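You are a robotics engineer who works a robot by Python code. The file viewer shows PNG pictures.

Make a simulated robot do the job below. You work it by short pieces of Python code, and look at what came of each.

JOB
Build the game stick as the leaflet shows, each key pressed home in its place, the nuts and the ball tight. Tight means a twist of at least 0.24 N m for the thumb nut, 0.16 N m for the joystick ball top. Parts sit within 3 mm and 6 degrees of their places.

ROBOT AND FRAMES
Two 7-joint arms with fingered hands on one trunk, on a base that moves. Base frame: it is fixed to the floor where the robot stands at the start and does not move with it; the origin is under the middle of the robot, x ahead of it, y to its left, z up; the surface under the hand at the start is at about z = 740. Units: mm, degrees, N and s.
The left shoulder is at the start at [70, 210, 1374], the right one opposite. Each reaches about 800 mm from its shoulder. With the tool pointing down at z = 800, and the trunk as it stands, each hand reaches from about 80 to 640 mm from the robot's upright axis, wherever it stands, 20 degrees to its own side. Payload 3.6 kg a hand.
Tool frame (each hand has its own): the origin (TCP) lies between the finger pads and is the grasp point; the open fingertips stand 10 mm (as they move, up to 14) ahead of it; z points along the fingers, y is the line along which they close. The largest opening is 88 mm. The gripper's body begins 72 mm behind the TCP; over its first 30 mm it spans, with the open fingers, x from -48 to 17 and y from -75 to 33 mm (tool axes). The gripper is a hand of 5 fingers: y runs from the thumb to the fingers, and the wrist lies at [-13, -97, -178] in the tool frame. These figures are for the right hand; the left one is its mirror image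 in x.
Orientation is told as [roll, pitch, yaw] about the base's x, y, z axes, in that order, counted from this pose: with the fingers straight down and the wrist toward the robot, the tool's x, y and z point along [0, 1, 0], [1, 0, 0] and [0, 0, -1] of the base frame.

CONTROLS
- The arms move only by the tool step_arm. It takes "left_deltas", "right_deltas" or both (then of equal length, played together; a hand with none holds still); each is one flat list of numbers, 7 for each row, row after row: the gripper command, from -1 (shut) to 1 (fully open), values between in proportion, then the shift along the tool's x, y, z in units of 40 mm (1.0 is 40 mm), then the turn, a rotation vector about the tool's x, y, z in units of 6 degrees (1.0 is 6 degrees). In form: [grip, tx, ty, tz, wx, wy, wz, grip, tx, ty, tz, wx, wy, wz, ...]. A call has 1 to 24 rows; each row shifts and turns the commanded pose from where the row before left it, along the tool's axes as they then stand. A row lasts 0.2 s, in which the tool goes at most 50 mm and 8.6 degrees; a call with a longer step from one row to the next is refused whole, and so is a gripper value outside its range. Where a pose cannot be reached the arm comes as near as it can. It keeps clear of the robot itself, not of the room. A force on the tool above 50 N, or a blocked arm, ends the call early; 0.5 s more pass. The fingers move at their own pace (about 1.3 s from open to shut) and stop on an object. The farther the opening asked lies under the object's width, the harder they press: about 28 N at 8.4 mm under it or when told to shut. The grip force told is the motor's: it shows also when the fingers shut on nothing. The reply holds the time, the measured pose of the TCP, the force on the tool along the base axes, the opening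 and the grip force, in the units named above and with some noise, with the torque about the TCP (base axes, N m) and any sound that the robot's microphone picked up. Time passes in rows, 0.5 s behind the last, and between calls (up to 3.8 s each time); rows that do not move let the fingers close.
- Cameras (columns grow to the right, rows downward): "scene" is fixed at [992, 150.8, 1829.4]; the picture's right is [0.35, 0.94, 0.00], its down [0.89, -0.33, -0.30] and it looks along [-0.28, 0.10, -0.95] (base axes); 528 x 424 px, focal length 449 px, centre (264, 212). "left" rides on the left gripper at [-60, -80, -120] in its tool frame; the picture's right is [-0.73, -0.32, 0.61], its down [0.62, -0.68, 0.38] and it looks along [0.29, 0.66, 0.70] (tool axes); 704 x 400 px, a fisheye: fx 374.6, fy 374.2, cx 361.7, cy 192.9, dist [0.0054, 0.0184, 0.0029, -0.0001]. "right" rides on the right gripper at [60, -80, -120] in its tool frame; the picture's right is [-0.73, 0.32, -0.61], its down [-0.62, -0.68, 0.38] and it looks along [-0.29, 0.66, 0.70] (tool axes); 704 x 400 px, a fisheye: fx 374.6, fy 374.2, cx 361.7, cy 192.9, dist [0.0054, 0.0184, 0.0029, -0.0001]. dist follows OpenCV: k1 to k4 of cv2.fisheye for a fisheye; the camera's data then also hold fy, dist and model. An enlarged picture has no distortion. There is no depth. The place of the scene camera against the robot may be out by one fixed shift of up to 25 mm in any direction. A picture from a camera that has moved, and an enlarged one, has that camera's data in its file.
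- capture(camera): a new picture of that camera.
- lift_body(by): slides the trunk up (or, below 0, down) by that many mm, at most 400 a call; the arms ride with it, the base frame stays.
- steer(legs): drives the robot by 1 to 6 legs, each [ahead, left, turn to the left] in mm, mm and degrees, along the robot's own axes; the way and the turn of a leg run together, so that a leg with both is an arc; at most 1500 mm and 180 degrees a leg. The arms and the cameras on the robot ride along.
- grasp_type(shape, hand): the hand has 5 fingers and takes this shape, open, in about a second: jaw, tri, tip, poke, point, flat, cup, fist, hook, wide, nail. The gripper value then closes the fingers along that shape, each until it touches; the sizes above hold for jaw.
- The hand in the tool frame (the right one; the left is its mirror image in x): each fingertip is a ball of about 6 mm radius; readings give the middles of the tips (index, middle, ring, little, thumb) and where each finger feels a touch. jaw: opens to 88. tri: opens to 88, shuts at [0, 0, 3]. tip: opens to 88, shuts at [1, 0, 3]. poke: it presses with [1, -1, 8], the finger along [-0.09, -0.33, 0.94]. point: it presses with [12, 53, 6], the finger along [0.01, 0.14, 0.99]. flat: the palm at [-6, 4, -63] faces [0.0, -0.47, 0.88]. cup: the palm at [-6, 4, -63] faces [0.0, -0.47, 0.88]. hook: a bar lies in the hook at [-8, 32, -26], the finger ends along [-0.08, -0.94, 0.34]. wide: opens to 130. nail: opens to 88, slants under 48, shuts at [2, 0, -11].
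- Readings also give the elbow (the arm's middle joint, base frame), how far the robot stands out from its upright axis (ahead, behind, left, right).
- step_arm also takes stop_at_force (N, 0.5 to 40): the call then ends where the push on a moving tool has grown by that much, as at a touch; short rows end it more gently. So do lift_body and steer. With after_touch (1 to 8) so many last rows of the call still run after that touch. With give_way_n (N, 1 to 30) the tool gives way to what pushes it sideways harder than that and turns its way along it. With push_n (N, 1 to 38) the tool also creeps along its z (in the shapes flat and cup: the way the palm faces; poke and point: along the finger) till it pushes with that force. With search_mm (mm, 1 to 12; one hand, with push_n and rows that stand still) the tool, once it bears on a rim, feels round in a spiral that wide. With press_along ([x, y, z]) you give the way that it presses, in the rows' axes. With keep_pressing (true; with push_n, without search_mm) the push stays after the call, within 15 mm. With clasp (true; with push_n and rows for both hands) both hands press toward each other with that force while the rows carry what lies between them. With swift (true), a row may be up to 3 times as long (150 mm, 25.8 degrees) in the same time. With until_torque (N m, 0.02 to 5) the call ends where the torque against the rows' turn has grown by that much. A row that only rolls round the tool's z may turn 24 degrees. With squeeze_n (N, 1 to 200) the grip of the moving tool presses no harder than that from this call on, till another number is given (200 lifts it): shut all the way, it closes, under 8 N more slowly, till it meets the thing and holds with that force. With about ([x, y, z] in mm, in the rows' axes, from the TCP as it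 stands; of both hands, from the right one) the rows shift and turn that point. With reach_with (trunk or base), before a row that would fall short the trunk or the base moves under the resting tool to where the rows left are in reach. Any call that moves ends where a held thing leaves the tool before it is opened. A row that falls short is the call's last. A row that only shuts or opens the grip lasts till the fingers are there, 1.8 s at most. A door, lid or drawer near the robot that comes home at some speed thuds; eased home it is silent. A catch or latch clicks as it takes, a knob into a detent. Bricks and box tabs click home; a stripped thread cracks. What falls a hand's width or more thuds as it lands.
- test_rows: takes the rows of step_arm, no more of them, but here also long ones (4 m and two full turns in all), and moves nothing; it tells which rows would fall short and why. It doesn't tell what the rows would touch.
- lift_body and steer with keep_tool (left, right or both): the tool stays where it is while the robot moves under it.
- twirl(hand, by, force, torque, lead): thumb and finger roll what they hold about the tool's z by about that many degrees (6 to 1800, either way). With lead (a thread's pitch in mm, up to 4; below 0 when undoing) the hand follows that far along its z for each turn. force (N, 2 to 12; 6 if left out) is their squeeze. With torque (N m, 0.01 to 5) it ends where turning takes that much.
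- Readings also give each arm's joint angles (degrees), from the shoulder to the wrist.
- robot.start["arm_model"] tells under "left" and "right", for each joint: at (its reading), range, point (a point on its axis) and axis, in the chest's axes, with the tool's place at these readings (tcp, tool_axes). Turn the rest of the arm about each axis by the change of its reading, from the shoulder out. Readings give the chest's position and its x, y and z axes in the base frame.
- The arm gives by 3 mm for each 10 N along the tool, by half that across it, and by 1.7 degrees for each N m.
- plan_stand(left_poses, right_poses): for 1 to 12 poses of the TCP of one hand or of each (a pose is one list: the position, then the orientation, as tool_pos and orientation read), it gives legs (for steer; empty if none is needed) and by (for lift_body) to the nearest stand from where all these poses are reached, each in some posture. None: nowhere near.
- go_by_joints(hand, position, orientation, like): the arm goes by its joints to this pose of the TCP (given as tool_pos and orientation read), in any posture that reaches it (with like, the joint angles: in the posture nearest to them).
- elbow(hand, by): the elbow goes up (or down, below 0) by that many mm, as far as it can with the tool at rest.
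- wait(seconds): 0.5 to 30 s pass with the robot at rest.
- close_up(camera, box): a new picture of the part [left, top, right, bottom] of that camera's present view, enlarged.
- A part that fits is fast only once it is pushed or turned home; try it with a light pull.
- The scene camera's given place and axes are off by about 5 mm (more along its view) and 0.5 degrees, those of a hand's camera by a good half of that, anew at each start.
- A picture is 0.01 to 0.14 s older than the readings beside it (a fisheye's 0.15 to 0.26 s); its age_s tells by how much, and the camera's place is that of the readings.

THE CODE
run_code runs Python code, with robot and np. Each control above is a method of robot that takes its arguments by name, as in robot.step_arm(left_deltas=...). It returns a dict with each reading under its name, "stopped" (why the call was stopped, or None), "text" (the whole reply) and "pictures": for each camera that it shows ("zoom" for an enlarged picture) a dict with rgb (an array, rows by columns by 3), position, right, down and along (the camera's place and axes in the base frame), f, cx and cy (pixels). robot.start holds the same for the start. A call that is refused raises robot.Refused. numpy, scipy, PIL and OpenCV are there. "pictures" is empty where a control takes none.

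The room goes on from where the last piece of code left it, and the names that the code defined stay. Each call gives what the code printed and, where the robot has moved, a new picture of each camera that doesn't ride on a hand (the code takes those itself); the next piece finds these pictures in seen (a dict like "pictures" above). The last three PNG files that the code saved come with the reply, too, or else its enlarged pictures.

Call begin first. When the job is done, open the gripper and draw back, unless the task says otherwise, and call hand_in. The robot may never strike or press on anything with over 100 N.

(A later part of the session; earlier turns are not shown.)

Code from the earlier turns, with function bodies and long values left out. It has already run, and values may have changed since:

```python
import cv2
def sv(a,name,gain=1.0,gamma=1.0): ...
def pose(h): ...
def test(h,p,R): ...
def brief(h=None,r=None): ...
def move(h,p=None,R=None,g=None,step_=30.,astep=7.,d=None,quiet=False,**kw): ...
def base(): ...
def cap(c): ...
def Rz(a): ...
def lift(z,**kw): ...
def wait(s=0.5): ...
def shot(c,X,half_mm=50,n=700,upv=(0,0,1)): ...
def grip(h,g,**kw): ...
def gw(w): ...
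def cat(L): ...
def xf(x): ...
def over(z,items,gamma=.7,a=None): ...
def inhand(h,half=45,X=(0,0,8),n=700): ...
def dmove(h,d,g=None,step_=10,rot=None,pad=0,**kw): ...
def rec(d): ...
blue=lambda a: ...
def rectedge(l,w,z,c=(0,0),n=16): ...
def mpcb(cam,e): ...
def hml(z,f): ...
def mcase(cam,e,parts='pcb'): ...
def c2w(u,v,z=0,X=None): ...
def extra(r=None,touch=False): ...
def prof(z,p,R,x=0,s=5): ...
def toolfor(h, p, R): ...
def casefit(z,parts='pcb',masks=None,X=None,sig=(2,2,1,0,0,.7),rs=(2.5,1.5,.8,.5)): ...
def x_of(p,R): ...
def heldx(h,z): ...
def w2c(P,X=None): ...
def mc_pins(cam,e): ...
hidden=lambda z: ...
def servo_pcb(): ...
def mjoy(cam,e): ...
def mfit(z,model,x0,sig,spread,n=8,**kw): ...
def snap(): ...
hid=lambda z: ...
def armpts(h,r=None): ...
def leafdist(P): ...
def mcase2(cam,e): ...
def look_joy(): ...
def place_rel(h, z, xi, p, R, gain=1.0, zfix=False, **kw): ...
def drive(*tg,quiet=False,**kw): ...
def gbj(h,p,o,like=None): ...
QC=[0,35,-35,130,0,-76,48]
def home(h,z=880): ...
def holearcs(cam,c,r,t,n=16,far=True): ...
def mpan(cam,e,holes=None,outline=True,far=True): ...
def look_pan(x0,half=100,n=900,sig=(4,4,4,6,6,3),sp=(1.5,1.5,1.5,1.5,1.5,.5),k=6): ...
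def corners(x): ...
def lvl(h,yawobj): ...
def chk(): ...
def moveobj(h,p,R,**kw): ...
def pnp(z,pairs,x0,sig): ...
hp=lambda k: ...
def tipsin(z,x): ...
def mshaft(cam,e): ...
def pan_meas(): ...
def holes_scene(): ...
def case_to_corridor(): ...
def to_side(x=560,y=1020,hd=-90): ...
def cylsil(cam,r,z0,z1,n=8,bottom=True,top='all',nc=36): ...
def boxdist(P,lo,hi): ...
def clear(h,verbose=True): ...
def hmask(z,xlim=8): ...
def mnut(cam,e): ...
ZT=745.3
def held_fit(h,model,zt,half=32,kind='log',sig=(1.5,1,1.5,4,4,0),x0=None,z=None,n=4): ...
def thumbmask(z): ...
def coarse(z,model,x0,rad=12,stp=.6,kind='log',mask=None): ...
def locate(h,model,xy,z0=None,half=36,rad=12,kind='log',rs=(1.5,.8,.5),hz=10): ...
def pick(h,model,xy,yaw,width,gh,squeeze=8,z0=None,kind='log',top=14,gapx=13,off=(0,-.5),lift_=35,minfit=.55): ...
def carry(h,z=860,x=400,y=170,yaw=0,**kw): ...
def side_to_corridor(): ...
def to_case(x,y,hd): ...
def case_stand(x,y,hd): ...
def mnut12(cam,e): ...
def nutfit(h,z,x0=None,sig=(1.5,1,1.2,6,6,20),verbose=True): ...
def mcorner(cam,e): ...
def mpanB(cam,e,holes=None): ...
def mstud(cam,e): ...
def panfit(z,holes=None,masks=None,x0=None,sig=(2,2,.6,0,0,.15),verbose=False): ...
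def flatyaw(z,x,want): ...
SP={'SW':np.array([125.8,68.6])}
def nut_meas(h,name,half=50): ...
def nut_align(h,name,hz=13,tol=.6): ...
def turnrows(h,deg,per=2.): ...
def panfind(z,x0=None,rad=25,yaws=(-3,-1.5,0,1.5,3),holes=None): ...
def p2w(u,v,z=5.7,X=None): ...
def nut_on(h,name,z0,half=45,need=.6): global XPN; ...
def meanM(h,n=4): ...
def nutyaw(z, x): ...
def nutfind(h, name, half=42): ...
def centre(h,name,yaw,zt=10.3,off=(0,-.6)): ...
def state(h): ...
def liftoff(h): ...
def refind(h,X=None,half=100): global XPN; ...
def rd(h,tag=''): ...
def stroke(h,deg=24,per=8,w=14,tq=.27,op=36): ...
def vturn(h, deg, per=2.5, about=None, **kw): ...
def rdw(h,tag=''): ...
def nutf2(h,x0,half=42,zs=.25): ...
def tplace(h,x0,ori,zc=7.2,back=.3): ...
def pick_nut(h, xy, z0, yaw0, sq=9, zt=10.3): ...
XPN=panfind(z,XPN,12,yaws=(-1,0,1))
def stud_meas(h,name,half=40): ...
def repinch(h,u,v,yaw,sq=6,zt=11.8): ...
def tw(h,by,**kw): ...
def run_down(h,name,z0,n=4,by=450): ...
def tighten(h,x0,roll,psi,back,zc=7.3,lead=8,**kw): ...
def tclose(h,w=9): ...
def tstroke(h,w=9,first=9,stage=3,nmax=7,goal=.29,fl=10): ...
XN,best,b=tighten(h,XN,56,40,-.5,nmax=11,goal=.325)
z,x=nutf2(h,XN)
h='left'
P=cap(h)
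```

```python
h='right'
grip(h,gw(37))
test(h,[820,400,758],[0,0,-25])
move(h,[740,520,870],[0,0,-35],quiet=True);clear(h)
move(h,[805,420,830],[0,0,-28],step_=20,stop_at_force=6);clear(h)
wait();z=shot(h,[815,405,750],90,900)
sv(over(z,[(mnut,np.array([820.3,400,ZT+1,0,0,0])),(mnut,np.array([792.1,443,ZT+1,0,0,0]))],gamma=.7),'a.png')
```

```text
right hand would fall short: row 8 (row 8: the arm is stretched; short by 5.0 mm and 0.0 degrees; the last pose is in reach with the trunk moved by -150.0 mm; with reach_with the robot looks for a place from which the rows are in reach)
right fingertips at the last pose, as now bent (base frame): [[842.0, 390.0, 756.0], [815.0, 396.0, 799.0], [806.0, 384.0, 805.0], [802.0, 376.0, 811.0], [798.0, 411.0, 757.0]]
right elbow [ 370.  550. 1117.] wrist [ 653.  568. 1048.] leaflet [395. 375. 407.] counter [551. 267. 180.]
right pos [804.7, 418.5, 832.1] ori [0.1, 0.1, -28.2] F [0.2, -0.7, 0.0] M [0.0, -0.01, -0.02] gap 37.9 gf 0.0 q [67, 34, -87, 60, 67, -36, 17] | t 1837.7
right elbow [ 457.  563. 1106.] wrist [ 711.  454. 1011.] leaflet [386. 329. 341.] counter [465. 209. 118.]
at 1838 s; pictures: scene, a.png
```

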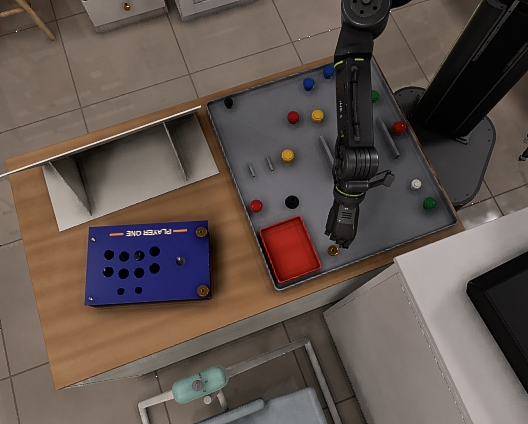

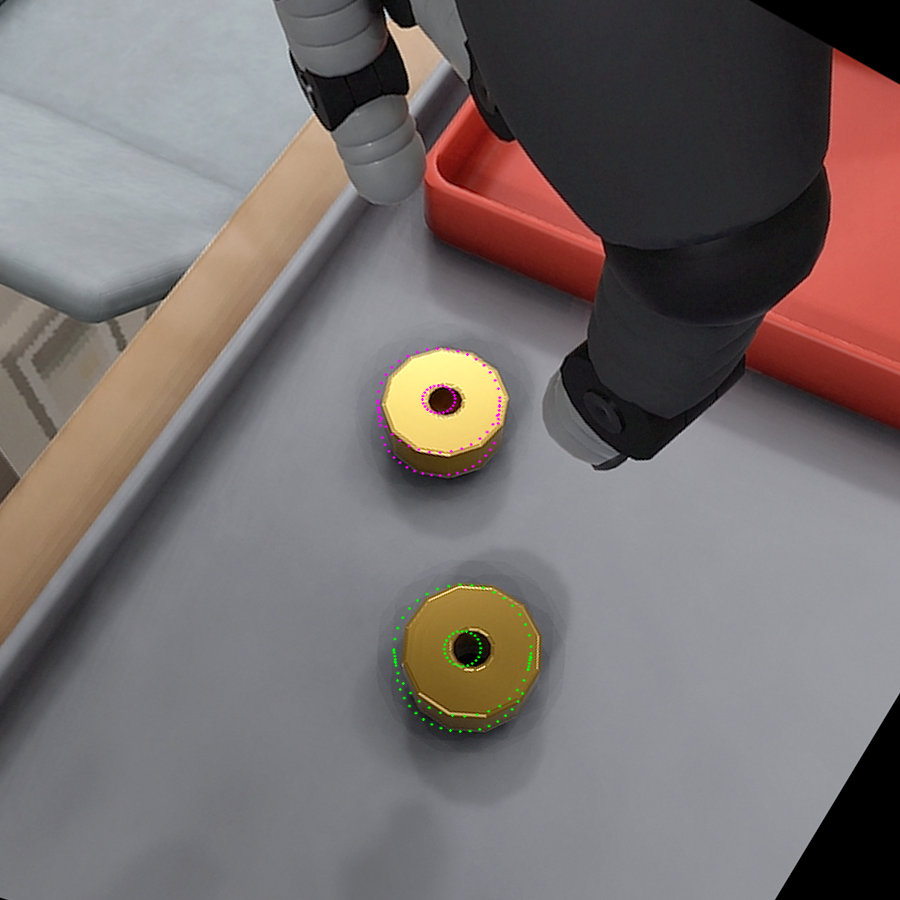

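```python
dmove('left',[0,0,80],step_=20);clear('left')
dmove('right',[0,0,60],step_=20)
for zc in (1170,1140):
    lift(zc);clear('left');rdw('left')
h='right';test(h,[820,400,756],[0,0,-40])
```

```text
left elbow [ 927.  968. 1263.] wrist [ 710.  950. 1067.] leaflet [925. 791. 744.] counter [190. 139. 148.]
left elbow [ 927.  968. 1231.] wrist [ 711.  951. 1034.] leaflet [917. 790. 751.] counter [159. 115. 147.]
 p [772.5, 872.8, 856.3] o [0.3, -0.4, -44.7] F [-0.2 -0.6 -0.4] M [-0.02, 0.0, 0.01] gap 34.7 0.1 [[0.2, 24.4, 3.8], [0.3, -24.9, 2.7]] []  
left elbow [ 929.  968. 1194.] wrist [713. 950. 997.] leaflet [909. 789. 759.] counter [123.  86. 146.]
 p [773.9, 870.4, 819.7] o [0.3, -0.4, -44.7] F [-0.7  0.3 -0.2] M [0.03, 0.04, -0.02] gap 34.7 0.2 [[0.2, 24.4, 3.8], [0.3, -24.9, 2.7]] []  
every row is in reach
right fingertips at the last pose, as now bent (base frame): [[838.0, 385.0, 754.0], [813.0, 397.0, 797.0], [802.0, 389.0, 803.0], [796.0, 382.0, 809.0], [801.0, 417.0, 755.0]]
at 1842 s; pictures: scene
```

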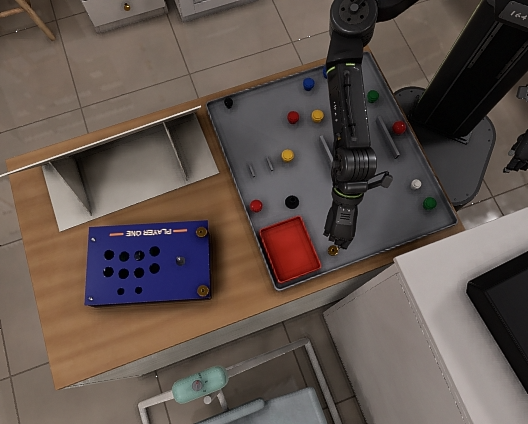

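```python
lift(1190);clear('left');print(pose('right')[0])
drive((470,1045,-23),keep_tool='right');brief();clear('left');clear('right')
test('right',[820,400,756],[0,0,-40])
```

```text
left elbow [ 927.  969. 1245.] wrist [ 711.  951. 1048.] leaflet [921. 790. 748.] counter [172. 125. 148.]
[802.3 418.  874. ]
base [ 468.8 1044.1  -23.3] t 1847.3
left pos [806.6, 990.9, 872.1] ori [0.4, -0.5, -23.2] F [-0.5, -0.2, 0.2] M [0.01, -0.02, 0.01] gap 34.7 gf 0.1 q [105, 12, -141, 144, 31, -80, 147] | t 1847.3
right pos [799.8, 416.4, 874.0] ori [0.0, 0.1, -28.1] F [0.2, 0.1, -0.1] M [-0.03, -0.01, 0.02] gap 37.9 gf 0.2 q [68, 73, -87, 88, 64, -38, 32] | t 1847.3
left elbow [ 912. 1137. 1246.] wrist [ 719. 1041. 1049.] leaflet [1037.  879.  866.] counter [250. 181. 120.]
right elbow [ 437.  517. 1145.] wrist [ 707.  451. 1052.] leaflet [358. 315. 338.] counter [482. 213. 122.]
every row is in reach
right fingertips at the last pose, as now bent (base frame): [[839.0, 385.0, 754.0], [814.0, 397.0, 797.0], [802.0, 388.0, 803.0], [796.0, 381.0, 809.0], [801.0, 416.0, 755.0]]
at 1847 s; pictures: scene
```

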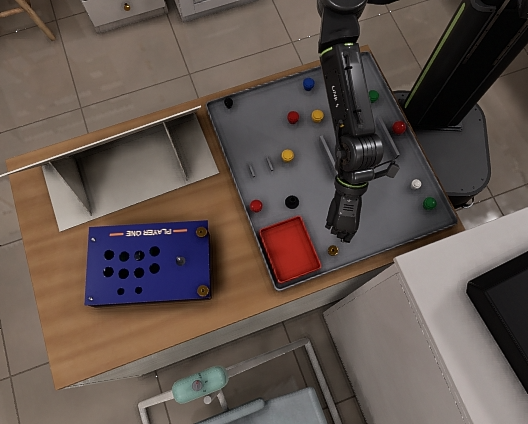

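```python
h='right'
a=pick_nut(h,[819.5,399.5],ZT,-35);clear(h);sv(a,'a.png')
```

```text
nut [819.52 400.36 746.83] yaw 2.1 0.72 inl 0.76
nut [819.51 402.19 747.15] yaw 1.7 0.64 inl 0.78
nut [819.85 402.16 747.61] yaw 1.7 0.66 inl 0.93
nut [819.19 401.18 747.97] yaw 1.7 0.65 inl 0.68
nut [820.48 401.5  748.13] yaw 2.1 0.55 inl 0.83
 d [-0.64  0.66 -0.77]
shut p [821.9, 400.2, 758.9] o [0.1, -0.1, -43.1] F [-0.  -0.2 -0.2] M [-0.01, -0.01, 0.0] gap 23.4 9.1 [[-0.1, 15.7, 2.4], [-0.4, -16.0, 2.2]] [[0.6, 13.5, 3.4], [0.1, -10.2, 2.3]]  
up p [819.2, 402.0, 795.6] o [0.1, 0.0, -42.7] F [ 0.1  0.6 -0.2] M [0.02, 0.0, -0.03] gap 22.1 9.2 [[-0.1, 15.7, 2.4], [-0.4, -16.0, 2.2]] [[0.1, 12.7, 2.7], [0.1, -10.8, 1.9]]  
nut [818.28 402.14 785.61   2.03   1.3   31.19] inl 54 0.96 in hand [-0.02 -1.1  10.38] sd [0.42 0.65 0.79 1.46 1.99 3.14]
right elbow [ 487.  527. 1106.] wrist [739. 458. 976.] leaflet [350. 325. 364.] counter [435. 181. 102.]
at 1861 s; pictures: scene, a.png
```

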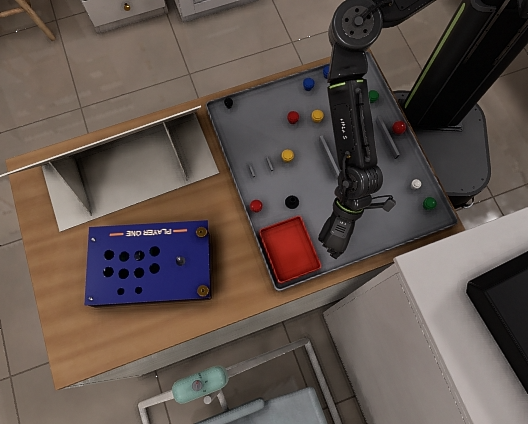

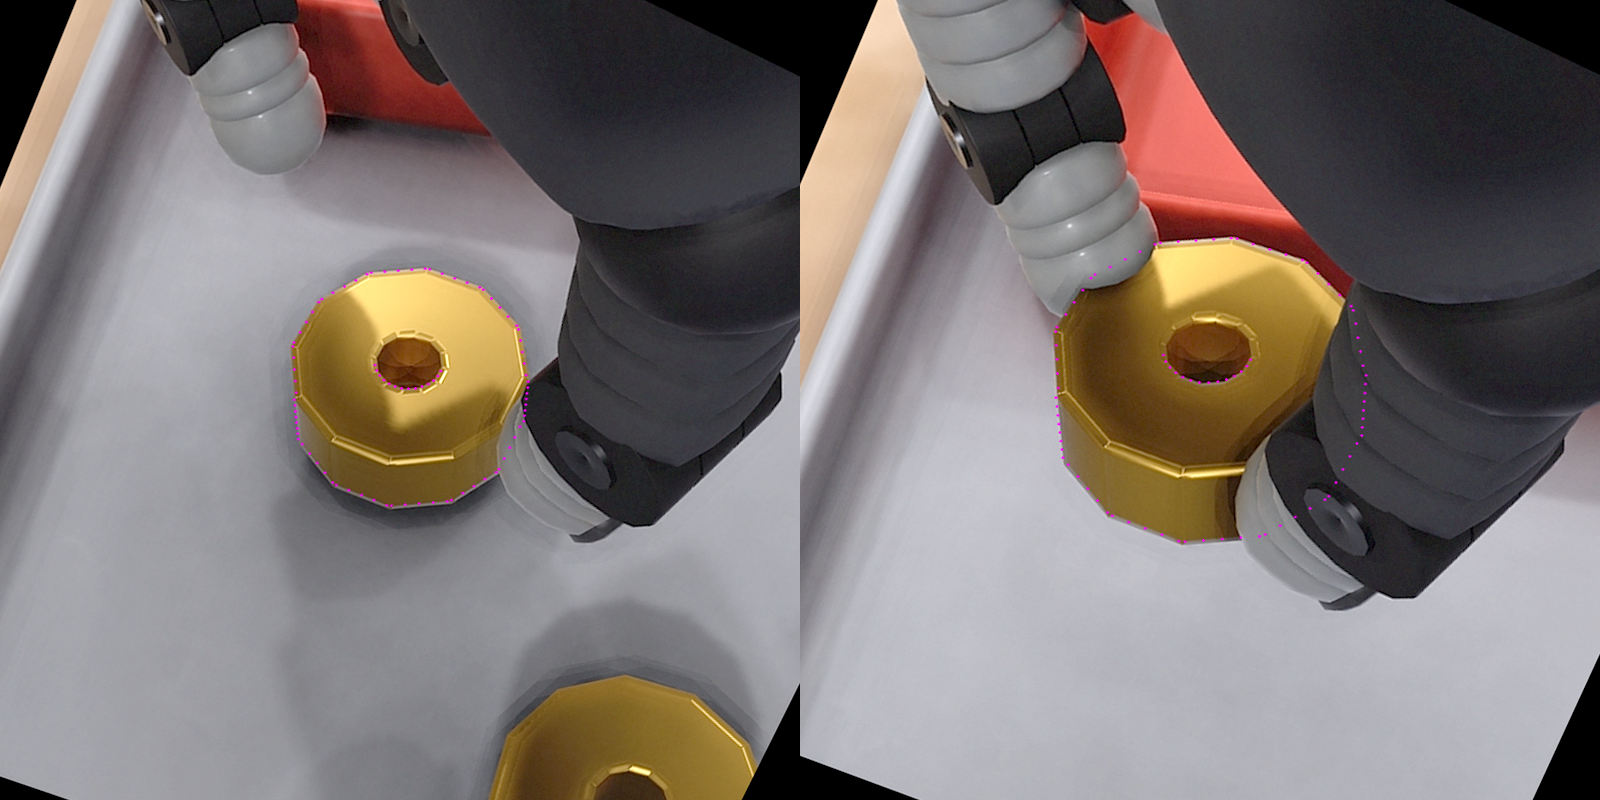

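```python
h='right'
move(h,[760,470,830],[0,0,-40],step_=20,quiet=True)
move(h,[600,562,815],[0,0,-35],step_=20,quiet=True);clear(h)
wait();z=shot(h,[600,562,750],90,700);a=z['rgb']
move(h,[600,562,772],[0,0,-35],step_=8,quiet=True,stop_at_force=3)
r=dmove(h,[0,0,-20],step_=2,stop_at_force=2);rdw(h,'down')
if r['stopped']:
    grip(h,gw(37));dmove(h,[0,0,60],step_=10)
    z,x=nutf2(h,np.r_[600,562,747,0,0,0]);NB=x.copy()
    move(h,[740,490,830],[0,0,-38],step_=20,quiet=True)
    b=pick_nut(h,[791.5,443],ZT+1,-35);clear(h);sv(np.hstack([cv2.resize(a,(800,800)),b]),'a.png')
```

```text
right elbow [ 311.  549. 1199.] wrist [511. 607. 993.] leaflet [445. 403. 406.] counter [481. 409. 321.]
down p [597.4, 563.5, 758.9] o [0.1, 0.1, -35.1] F [-0.2 -0.4  1. ] M [-0.02, -0.02, -0.01] gap 22.5 8.4 [[0.2, 15.0, 3.3], [0.1, -16.0, 1.6]] [[0.6, 12.2, 2.6], [0.3, -11.6, 2.1]]  stopped in row 9 (right hand): the force on the tool changed by as much as was asked; the commanded pose now lies on the row's line, as far along as the tool got
nut [595.77 563.67 747.02] yaw 10.9 0.68 inl 0.76
nut [791.82 444.38 747.26] yaw 9.2 0.72 inl 0.77
nut [791.83 443.92 747.7 ] yaw 8.5 0.65 inl 0.72
nut [790.75 444.41 748.1 ] yaw 8.5 0.68 inl 0.75
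nut [791.01 443.88 748.15] yaw 8.8 0.57 inl 0.88
 d [-1.66  0.67  0.47]
nut [791.28 445.26 748.17] yaw 8.8 0.55 inl 0.84
 d [-0.04 -0.53 -0.13]
shut p [792.0, 445.6, 758.8] o [-0.2, -0.1, -35.9] F [-0.   0.  -0.1] M [0.0, -0.02, -0.04] gap 22.0 9.1 [[0.1, 16.2, 3.0], [0.3, -16.2, 1.7]] [[0.1, 13.4, 3.7], [0.4, -11.1, 1.7]]  
up p [790.9, 444.8, 795.1] o [-0.2, -0.1, -35.9] F [ 0.9 -0.8 -0.2] M [0.01, -0.03, 0.02] gap 20.9 8.9 [[0.1, 16.2, 3.0], [0.3, -16.2, 1.7]] [[0.4, 13.3, 2.1], [0.5, -10.6, 1.4]]  
nut [789.56 445.44 784.58   3.85   0.32   7.33] inl 50 0.93 in hand [-0.25 -1.01 10.89] sd [0.39 0.63 0.8  1.45 1.74 2.62]
right elbow [ 444.  526. 1105.] wrist [704. 492. 975.] leaflet [352. 328. 368.] counter [477. 216. 130.]
at 1891 s; pictures: scene
```

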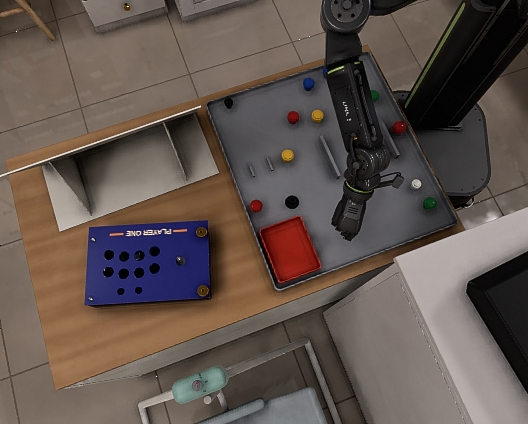

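```python
h='right'
dmove(h,[0,0,60],step_=15)
b=base();drive((300,1100,b[2]),quiet=True);rdw(h)
carry(h,z=890,step_=20,quiet=True);clear(h)
drive((150,1250,0),quiet=True)
lift(1200)
carry('left',z=890);
drive((-180,1200,0),(-180,420,0),quiet=True);drive((10,420,0));brief();clear('left');clear('right')
```

```text
p [626.1, 499.5, 855.8] o [-0.1, -0.2, -35.9] F [-0.3  0.1  0.4] M [0.0, -0.02, 0.0] gap 20.9 9.0 [[0.1, 16.2, 3.0], [0.3, -16.2, 1.7]] [[0.0, 13.2, 2.8], [-0.6, -10.8, 2.2]]  
right elbow [ 331.  584. 1105.] wrist [ 504.  818. 1068.] leaflet [436. 436. 615.] counter [590. 416. 321.]
left pos [525.8, 1379.3, 891.7] ori [-0.3, 0.0, -0.2] F [-0.4, -0.6, 0.0] M [0.0, -0.01, 0.01] gap 34.7 gf 0.1 q [110, 42, -147, 138, 23, -63, 120] | t 1902.8
base [  9.8 417.3   0.1] t 1911.3
left pos [407.4, 590.5, 890.2] ori [-0.3, 0.1, 0.0] F [-0.8, 0.4, 0.0] M [0.01, 0.02, 0.01] gap 34.7 gf 0.0 q [110, 42, -147, 139, 23, -63, 120] | t 1911.3
right pos [404.6, 252.0, 905.6] ori [0.1, -0.2, 0.2] F [-0.4, 0.3, -0.6] M [0.02, 0.05, 0.02] gap 21.5 gf 8.9 q [62, 60, -90, 141, 25, -81, 86] | t 1911.3
left elbow [ 311.  824. 1262.] wrist [ 309.  603. 1070.] leaflet [630. 454. 398.] counter [638. 611. 514.]
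right elbow [ 238.  -45. 1120.] wrist [ 305.  238. 1084.] leaflet [278. 207.  65.] counter [827. 641. 544.]
at 1911 s; pictures: scene
```

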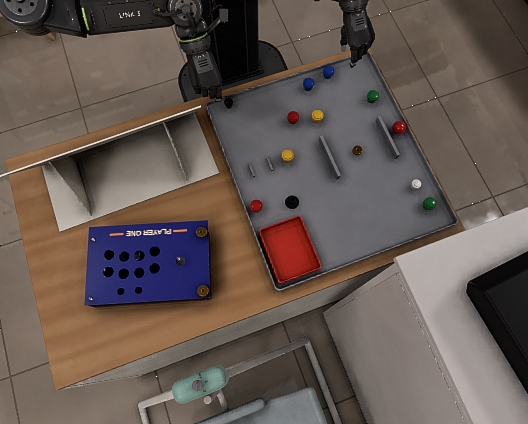

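```python
print(QC)
def armcloud(h):
    pts,p,R=armpts(h);t=np.linspace(0,1,6)[:,None];s=1 if h=='right' else -1
    L=[np.c_[a+(b-a)*t,np.full(6,r)] for a,b,r in[(pts[1],pts[3],55),(pts[3],pts[5],50)]]
    H=np.array([[0,0,0,25],[0,30,-10,15],[0,-30,-10,15],[-20*s,10,-55,35],[-15*s,-20,-100,45],[-13*s,-60,-145,45],[60*s,-80,-120,25]],float)
    L.append(np.c_[p+H[:,:3]@R.T,H[:,3]]);return np.vstack(L)
def gapnow(C):
    return min((leafdist(C[:,:3])-C[:,3]).min(),(boxdist(C[:,:3],[915,420,0],[1600,960,1070])-C[:,3]).min())
_drive0=drive if '_drive0' not in globals() else _drive0
def drive(*tg,margin=12,**kw):
    if 'keep_tool' not in kw:
        b=base();C=np.vstack([armcloud('left'),armcloud('right')]);Q=(C[:,:3]-[b[0],b[1],0])@Rz(b[2]);g0=gapnow(C);cur=b;worst=1e9
        for t in tg:
            t=np.array(t,float)
            for k in np.linspace(0,1,25)[1:]:
                q=cur+(t-cur)*k;worst=min(worst,gapnow(np.c_[Q@Rz(q[2]).T+[q[0],q[1],0],C[:,3]]))
            cur=t
        if worst<min(margin,g0-1):raise RuntimeError('drive would come within %.0f mm'%worst)
    return _drive0(*tg,**kw)
print('gap now',gapnow(armcloud('right')),gapnow(armcloud('left')))
gbj('left',[410,590,890],[0,0,0],QC);clear('left')
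```

```text
[0, 35, -35, 130, 0, -76, 48]
gap now 26.28721613862961 344.312761732204
left pos [410.5, 590.8, 891.0] ori [-0.2, 0.2, 0.0] F [0.0, -0.9, 0.1] M [0.01, -0.02, 0.0] gap 34.7 gf 0.1 q [52, 60, -81, 138, 23, -80, 81] | t 1913.3
left elbow [ 224.  881. 1096.] wrist [ 312.  603. 1068.] leaflet [630. 452. 399.] counter [696. 608. 511.]
at 1913 s; pictures: scene
```

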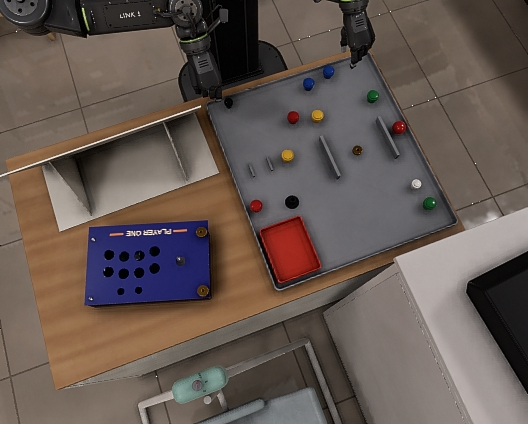

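```python
h='left'
move(h,[560,570,850],[0,0,0],quiet=True)
a=pick_nut(h,NB[:2],ZT+1,0);clear(h);sv(a,'b.png');rdw('right')
```

```text
nut [596.05 562.9  747.48] yaw 10.8 0.7 inl 0.79
nut [595.79 563.26 747.52] yaw 10.8 0.66 inl 0.77
nut [595.84 563.13 747.68] yaw 11.0 0.65 inl 0.77
nut [594.84 562.82 747.71] yaw 11.0 0.64 inl 0.8
 d [ 0.29 -0.43 -0.9 ]
shut p [595.5, 563.3, 759.6] o [-0.4, 0.0, -4.5] F [ 0.  -0.1  0. ] M [0.0, 0.02, 0.01] gap 17.2 9.0 [[-0.2, 14.0, 3.2], [-0.2, -17.1, 1.5]] [[0.3, 11.4, 4.4], [0.2, -12.5, 2.0]]  
up p [595.7, 562.6, 796.9] o [-0.4, 0.0, -4.5] F [-0.3  0.4 -0.8] M [0.01, -0.02, -0.02] gap 17.2 9.1 [[-0.2, 14.0, 3.2], [-0.2, -17.1, 1.5]] [[0.0, 10.6, 4.0], [0.2, -13.2, 1.9]]  
nut [594.04 562.45 785.93  -0.6    1.57  13.52] inl 54 0.93 in hand [-0.43 -2.21 11.74] sd [0.74 0.42 0.85 1.94 1.64 3.18]
left elbow [ 303.  785. 1055.] wrist [499. 583. 976.] leaflet [607. 391. 390.] counter [617. 421. 325.]
 p [404.6, 251.1, 905.1] o [0.1, -0.2, 0.2] F [ 0.1 -0.2 -0.8] M [-0.01, 0.02, 0.01] gap 21.7 9.0 [[-0.1, 16.0, 3.0], [0.8, -15.3, 1.7]] [[0.1, 13.7, 3.4], [0.3, -11.0, 1.5]]
at 1928 s; pictures: scene, b.png
```

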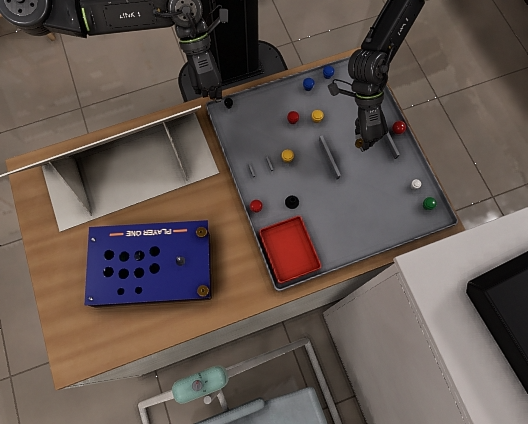

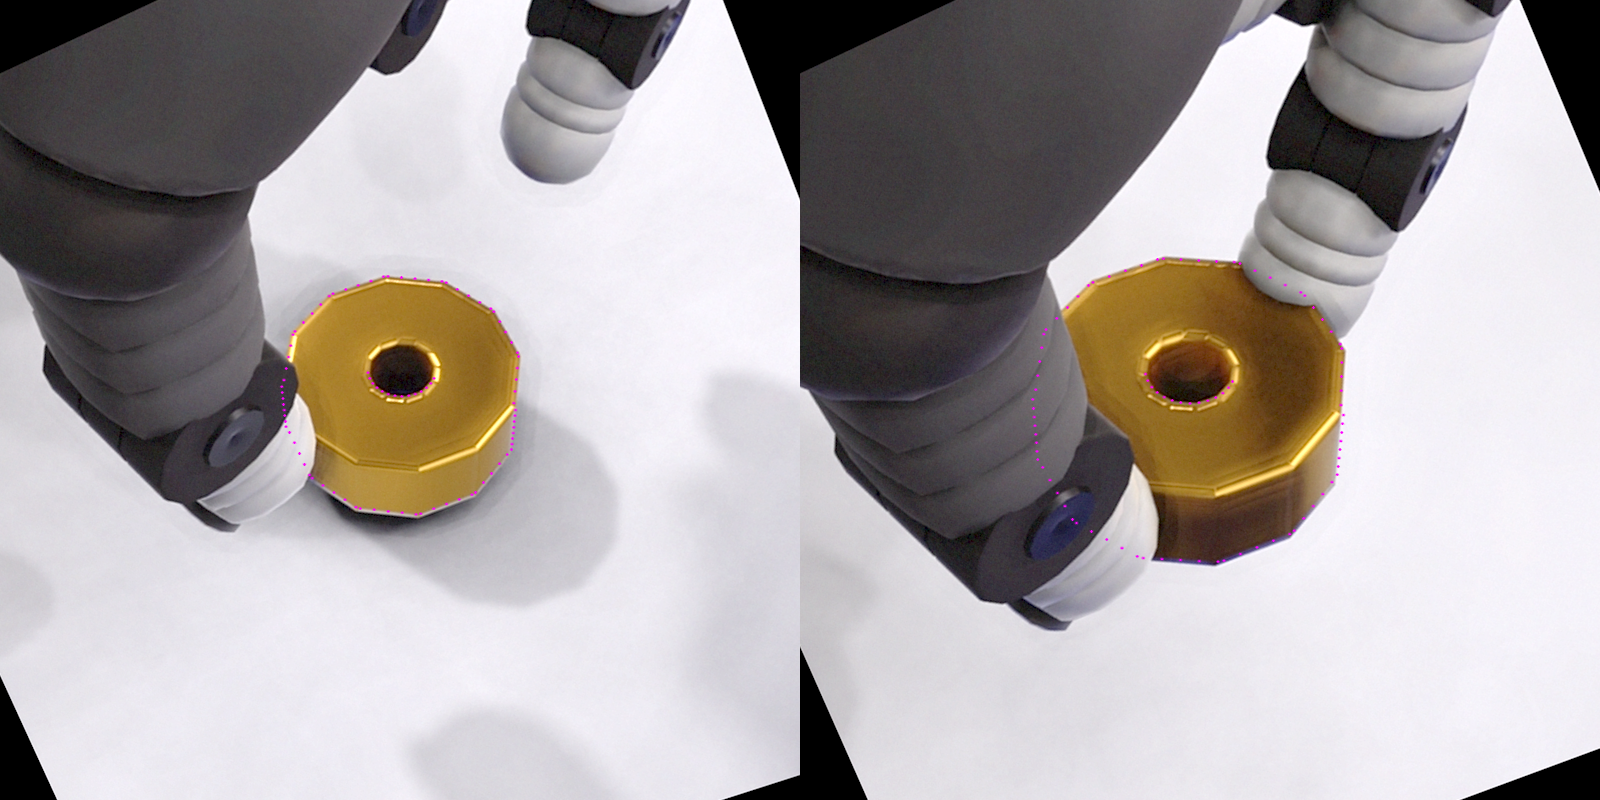

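```python
h='left'
dmove(h,[0,0,60],step_=15);carry(h,z=890,step_=20,quiet=True)
to_case(800,-605,90);rdw('left');rdw('right');clear('left');clear('right')
```

```text
base [ 804.3 -604.6   90.1]
 p [628.0, -206.6, 891.4] o [0.4, 0.2, 90.3] F [-0.6  0.1  1.1] M [-0.03, 0.01, -0.03] gap 17.3 8.5 [[0.3, 14.1, 4.2], [-0.2, -16.8, 2.2]] [[-0.6, 10.6, 2.2], [-0.4, -13.1, 2.9]]  
 p [965.8, -208.5, 904.1] o [0.0, -0.1, 90.3] F [ 0.4 -0.3  0. ] M [0.0, 0.0, -0.04] gap 20.4 9.2 [[-0.4, 16.2, 3.0], [1.1, -14.7, 1.8]] [[0.7, 13.6, 2.1], [0.6, -11.5, 1.7]]  
left elbow [ 337. -384. 1103.] wrist [ 617. -306. 1071.] leaflet [248. 139. 137.] counter [991. 786. 693.]
right elbow [1260. -376. 1119.] wrist [ 978. -308. 1083.] leaflet [634. 499. 478.] counter [797. 728. 631.]
at 1953 s; pictures: scene
```

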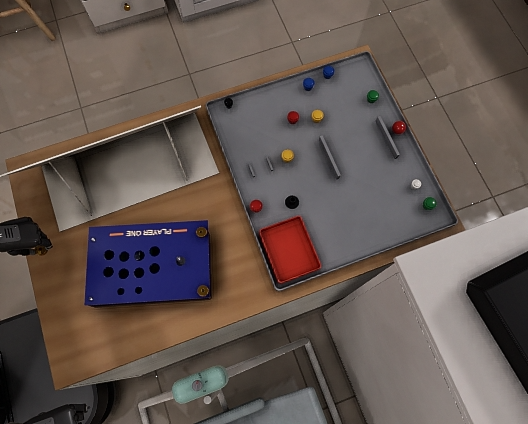

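```python
h='right'
c=p2w(25,52)
move(h,[c[0],c[1],875],[0,0,100],step_=20);clear(h)
move(h,[c[0],c[1],845],[0,0,100],step_=10,quiet=True)
wait();z=shot(h,p2w(0,20),100,1000);XPN=panfind(z,XPN,10,yaws=(-1,0,1));a=over(z,[(mpanB,XPN)],gamma=.6)
c=p2w(25,52);move(h,[c[0],c[1],820],[0,0,100],step_=8,quiet=True,stop_at_force=3)
r=dmove(h,[0,0,-20],step_=2,stop_at_force=2);rdw(h,'down')
if r['stopped']:
    grip(h,gw(37));dmove(h,[0,0,60],step_=10)
    z,x=nutf2(h,np.r_[c[:2],797,0,0,0]);NP=x.copy()
    carry(h,z=890,quiet=True)
sv(a,'a.png')
```

```text
right pos [769.8, -15.3, 875.3] ori [-0.1, -0.1, 99.9] F [-0.3, 0.5, -0.6] M [0.0, -0.01, 0.01] gap 22.7 gf 8.7 q [76, 14, -98, 81, 42, -61, 72] | t 1957.6
right elbow [1054. -239. 1125.] wrist [ 800. -112. 1053.] leaflet [572. 310. 295.] counter [661. 546. 463.]
panel [713.15 -21.66 789.26   0.     0.    73.35] 314 0.91
down p [768.6, -12.0, 809.1] o [-0.1, -0.1, 99.9] F [0.1 0.2 0.8] M [0.05, -0.04, -0.01] gap 21.6 9.2 [[-0.5, 15.8, 3.3], [0.3, -14.7, 1.6]] [[1.0, 13.6, 2.8], [0.9, -10.8, 1.8]]  stopped in row 9 (right hand): the force on the tool changed by as much as was asked; the commanded pose now lies on the row's line, as far along as the tool got
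nut [770.11 -11.33 797.02] yaw 23.2 0.7 inl 0.81
at 1969 s; pictures: scene, a.png
```

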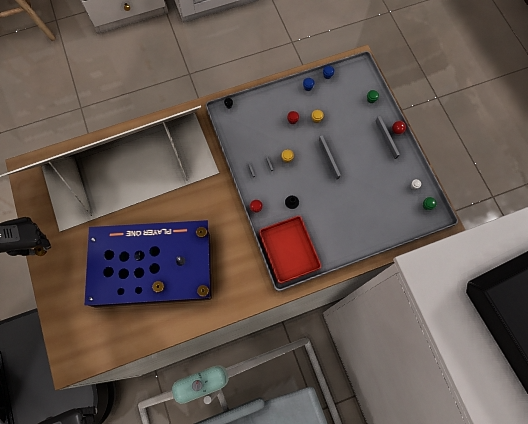

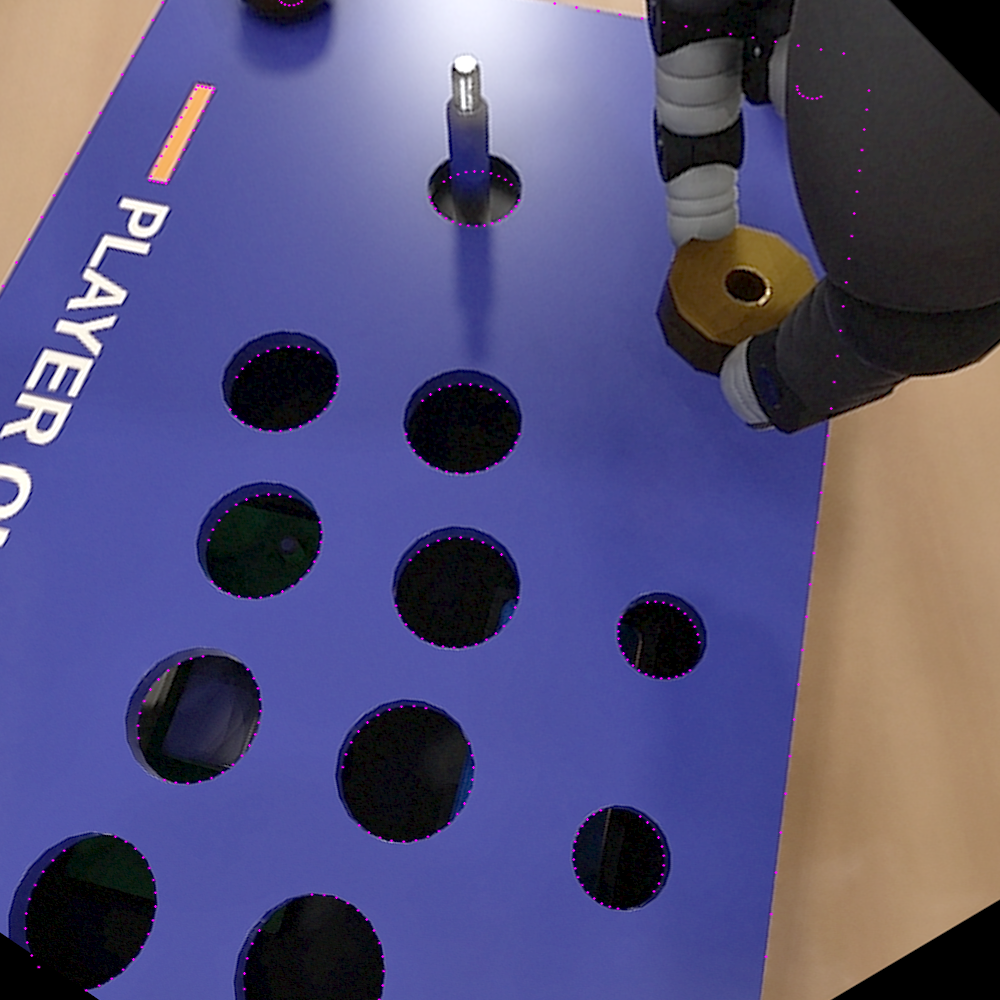

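```python
h='left'
c=p2w(-135,40)
move(h,[c[0],c[1],850],[0,0,78],step_=15);clear(h)
wait();z=shot(h,p2w(-100,40),80,1000);XPN=panfind(z,XPN,6,yaws=(0,))
z,xp,x,s=stud_meas(h,'NE');a=over(z,[(mpanB,xp),(mstud,x)],gamma=.7)
wait();z=inhand(h,32,X=(0,0,5),n=600);xi=nutfit(h,z)
sv(a,'a.png')
```

```text
left pos [715.0, -163.9, 848.9] ori [0.0, 0.1, 78.1] F [0.1, 0.1, -0.1] M [0.02, 0.02, -0.01] gap 15.7 gf 8.8 q [57, 42, -89, 122, 22, -73, 75] | t 1971.6
left elbow [ 401. -327. 1068.] wrist [ 682. -256. 1028.] leaflet [156.  95. 194.] counter [909. 716. 619.]
panel [713.74 -22.77 790.03   0.     0.    73.42] 187 0.72
stud NE [-125.57  -68.65    5.7 ] [9.88 2.  ] inl 0.94 0.96 panel [713.71 -22.93 790.03   0.     0.    73.4 ]
nut [ 715.11 -165.78  837.36   -0.86   -1.58   94.96] inl 49 0.84 in hand [-0.78 -2.48 11.78] sd [0.3  0.66 0.75 1.59 1.66 2.66]
at 1973 s; pictures: scene, a.png
```

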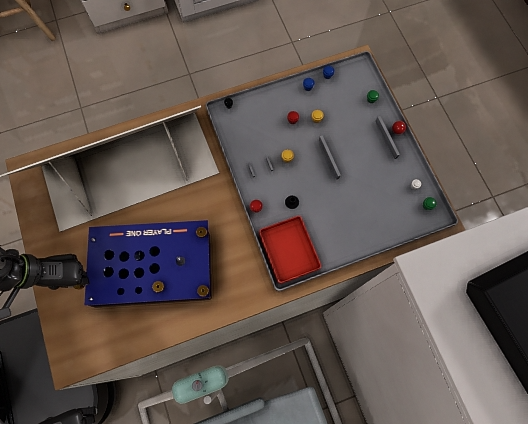

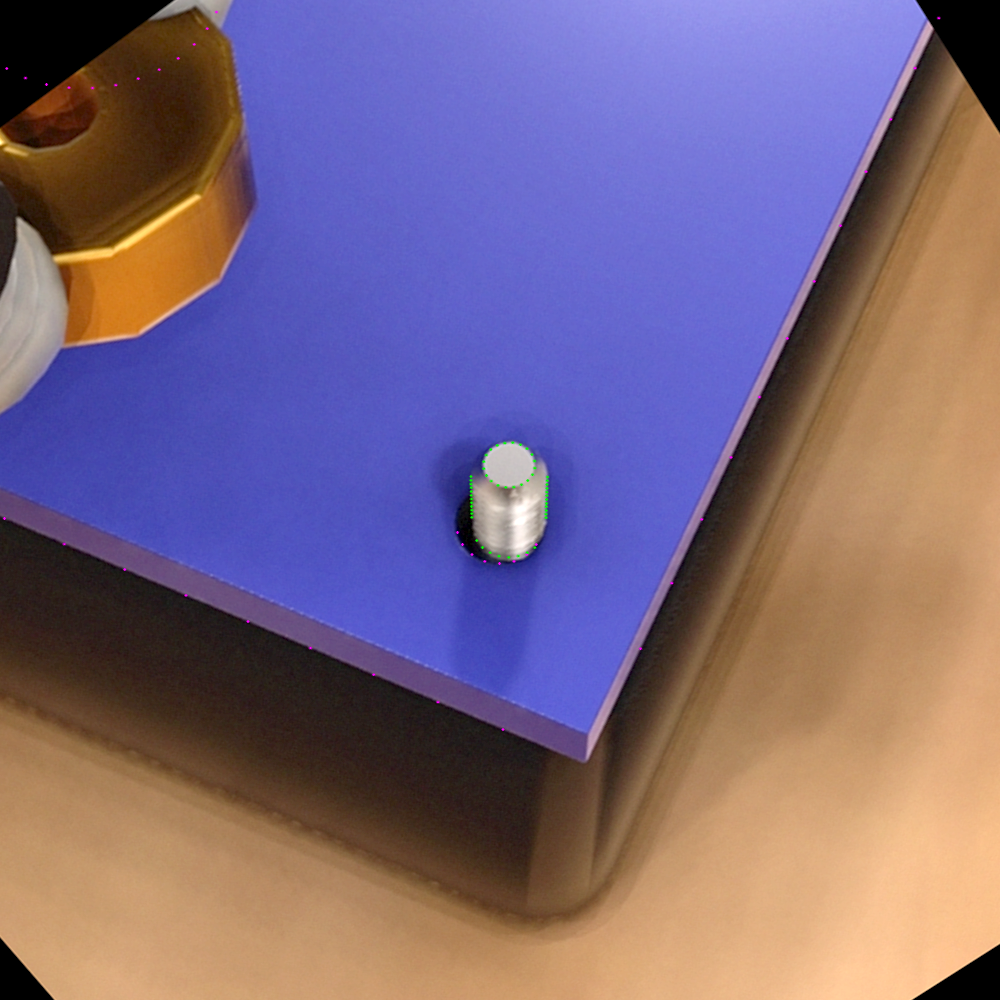

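```python
h='left'
SP['NE']=np.array([-125.6,-68.6])
drive((885,-610,90),keep_tool='left');clear(h);print(gapnow(armcloud(h)))
c=p2w(-126,68);move(h,[c[0],c[1],830],[0,0,80],step_=10,quiet=True);clear(h)
wait();z=shot(h,p2w(-100,40),80,1000);XPN=panfind(z,XPN,6,yaws=(0,))
z,xp,xi,c=nut_align(h,'NE',hz=14.5)
if np.hypot(*c[:2])<.9:
    r=dmove(h,[0,0,-13],step_=1.5,stop_at_force=1.5);rdw(h,'down')
    z,xp,xi,c=nut_meas(h,'NE')
sv(over(z,[(mpanB,xp),(mnut12,xi)],gamma=.6),'a.png');clear(h)
```

```text
base [ 877.8 -608.5   89.9] t 1975.6
left elbow [ 424. -380. 1096.] wrist [ 679. -256. 1028.] leaflet [198. 129. 191.] counter [942. 717. 619.]
80.63503269392322
left elbow [ 450. -363. 1072.] wrist [ 716. -259. 1009.] leaflet [165. 129. 227.] counter [913. 709. 611.]
panel [713.29 -22.55 790.09   0.     0.    73.44] 135 0.6
nut-stud [-2.99 -3.28 23.6 ] tilt [-0.53 -2.21] inl 0.97 0.71 in hand [-0.88 -2.46 11.73]
nut-stud [ 0.73  0.97 14.09] tilt [-0.52 -2.27] inl 0.93 0.65 in hand [-0.93 -2.41 11.72]
nut-stud [-0.57  0.77 13.85] tilt [-0.39 -2.21] inl 0.96 0.64 in hand [-1.16 -2.36 11.75]
nut-stud [-0.68  0.05 14.  ] tilt [-0.55 -2.02] inl 0.93 0.62 in hand [-1.14 -2.4  11.76]
nut-stud [ 0.03 -0.1  15.01] tilt [-0.31 -2.4 ] inl 0.96 0.62 in hand [-1.21 -2.36 11.75]
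down p [744.5, -159.9, 819.2] o [0.0, -0.2, 80.1] F [-0.6 -0.5 -1.4] M [0.0, 0.01, 0.0] gap 15.2 9.2 [[-0.1, 11.4, 2.9], [0.3, -15.5, 1.6]] [[-0.5, 11.3, 3.6], [0.1, -12.8, 1.8]]  stopped in row 6 (left hand): the force on the tool changed by as much as was asked; the commanded pose now lies on the row's line, as far along as the tool got
nut-stud [-0.23 -1.31 11.39] tilt [-0.93 -1.72] inl 0.88 0.72 in hand [-0.71 -2.39 11.61]
left elbow [ 453. -365. 1066.] wrist [ 715. -256.  996.] leaflet [164. 127. 225.] counter [913. 706. 608.]
at 1985 s; pictures: scene, a.png
```

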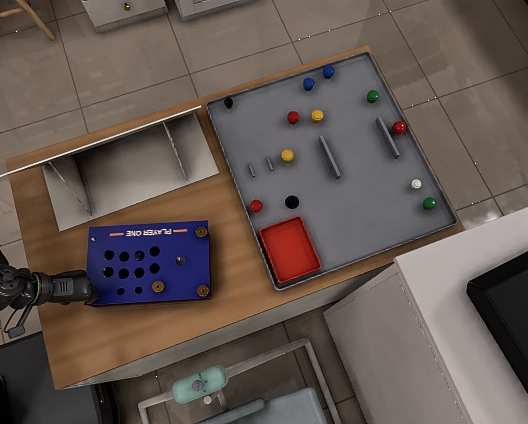

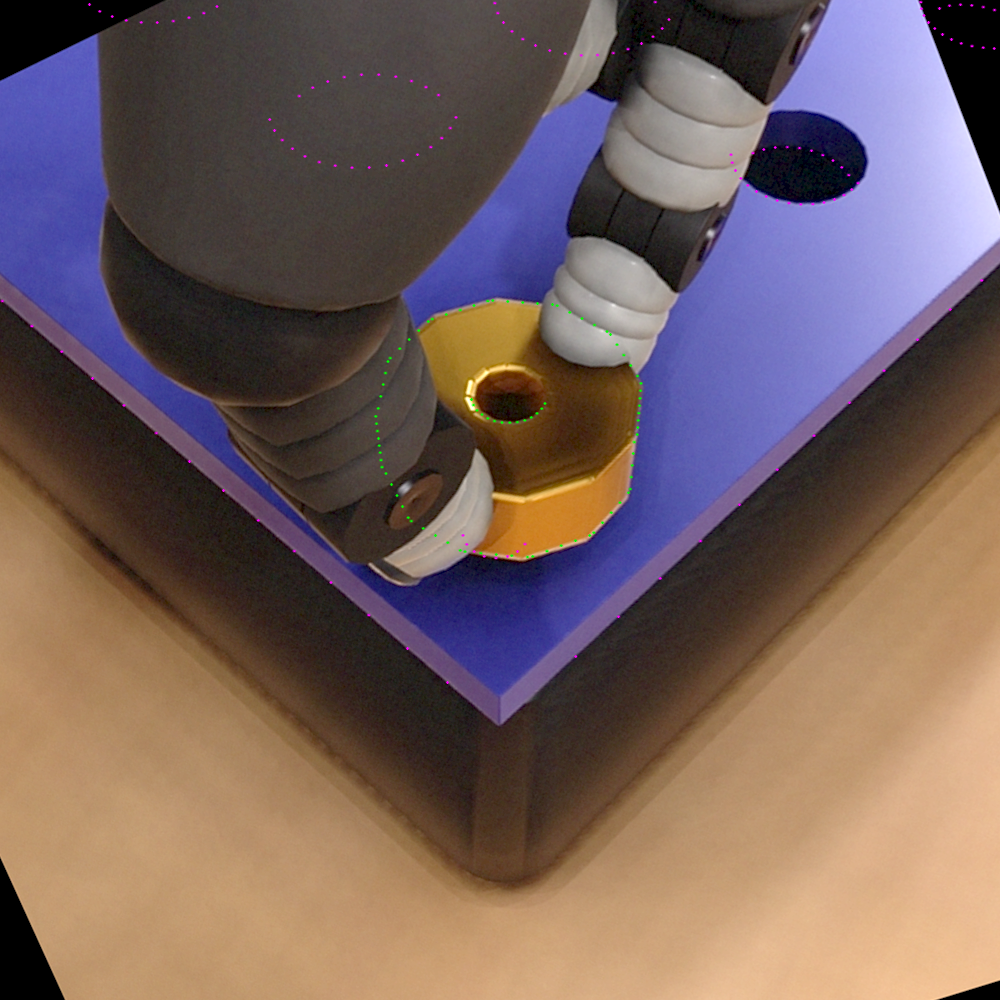

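```python
def nut_seat(h,name):
    for it in range(4):
        z,xp,xi,c=nut_align(h,name,hz=12.8)
        r=dmove(h,[0,0,-(c[2]-3)],step_=1.5,stop_at_force=1.5);rdw(h,'down')
        z,xp,xi,c=nut_meas(h,name)
        if c[2]<7.5:break
        dmove(h,-xf(xp)[1]@np.r_[c[:2],0]*.7+[0,0,2],step_=2,pad=1)
    return z,xp,xi,c
h='left'
dmove(h,-xf(xp)[1]@np.r_[c[:2],0]*.7+[0,0,2],step_=2,pad=1)
z,xp,xi,c=nut_seat(h,'NE')
sv(over(z,[(mpanB,xp),(mnut12,xi)],gamma=.6),'a.png')
```

```text
nut-stud [ 0.24 -0.2  12.02] tilt [-1.56 -1.24] inl 0.92 0.71 in hand [-1.5  -2.19 11.7 ]
down p [742.1, -160.8, 817.9] o [0.0, -0.2, 80.1] F [-1.2 -1.5 -0.1] M [0.01, 0.0, -0.01] gap 15.2 9.0 [[-0.1, 11.4, 2.9], [-1.0, -14.4, 1.6]] [[0.2, 11.4, 3.2], [-0.6, -13.7, 2.4]]  stopped in row 4 (left hand): the force on the tool changed by as much as was asked; the commanded pose now lies on the row's line, as far along as the tool got
nut-stud [ 1.21  0.43 10.55] tilt [-1.78 -2.18] inl 0.93 0.62 in hand [-1.34 -2.27 11.74]
nut-stud [ 1.   -0.77 12.62] tilt [-1.21 -1.89] inl 0.93 0.69 in hand [-1.41 -2.18 11.66]
nut-stud [-1.01 -0.03 13.01] tilt [-1.64 -1.12] inl 0.87 0.71 in hand [-1.2  -2.28 11.67]
nut-stud [ 0.04  0.45 12.15] tilt [-1.49 -1.96] inl 0.94 0.79 in hand [-1.   -2.25 11.61]
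down p [742.4, -160.5, 814.3] o [0.0, -0.3, 80.1] F [ 1.3 -1.6 -3. ] M [0.04, -0.01, -0.04] gap 14.4 9.5 [[-0.1, 11.4, 2.9], [-1.0, -14.3, 1.9]] [[0.2, 10.0, 2.8], [-1.2, -13.7, 1.6]]  stopped in row 6 (left hand): the force on the tool changed by as much as was asked; the commanded pose now lies on the row's line, as far along as the tool got
nut-stud [-0.15  0.    7.76] tilt [-0.84 -0.96] inl 0.85 0.53 in hand [-1.75 -2.36 11.93]
nut-stud [-0.4   0.14  9.8 ] tilt [-0.23 -1.76] inl 0.81 0.6 in hand [-1.77 -2.38 11.91]
down p [741.8, -159.9, 815.1] o [0.0, -0.2, 80.1] F [ 0.7 -2.2 -0.3] M [-0.04, -0.01, -0.01] gap 14.7 9.2 [[-0.1, 11.4, 2.9], [0.0, -15.0, 1.7]] [[0.0, 10.3, 2.5], [0.1, -14.1, 2.1]]  stopped in row 3 (left hand): the force on the tool changed by as much as was asked; the commanded pose now lies on the row's line, as far along as the tool got
nut-stud [0.25 0.05 7.74] tilt [ 0.82 -0.69] inl 0.85 0.53 in hand [-1.63 -2.47 11.95]
nut-stud [ 0.31 -0.08  9.49] tilt [0.68 0.76] inl 0.88 0.44 in hand [-1.59 -2.36 11.89]
down p [741.8, -160.2, 816.0] o [0.0, -0.2, 80.1] F [ 0.2 -1.   0.2] M [-0.01, -0.01, -0.01] gap 14.1 9.8 [[-0.1, 11.4, 2.9], [-0.9, -15.7, 1.2]] [[0.1, 10.1, 3.6], [-0.3, -14.1, 1.6]]  stopped in row 4 (left hand): the force on the tool changed by as much as was asked; the commanded pose now lies on the row's line, as far along as the tool got
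nut-stud [-0.3 -0.3  7.8] tilt [ 0.02 -0.45] inl 0.85 0.55 in hand [-1.68 -2.38 11.93]
at 2000 s; pictures: scene, a.png
```

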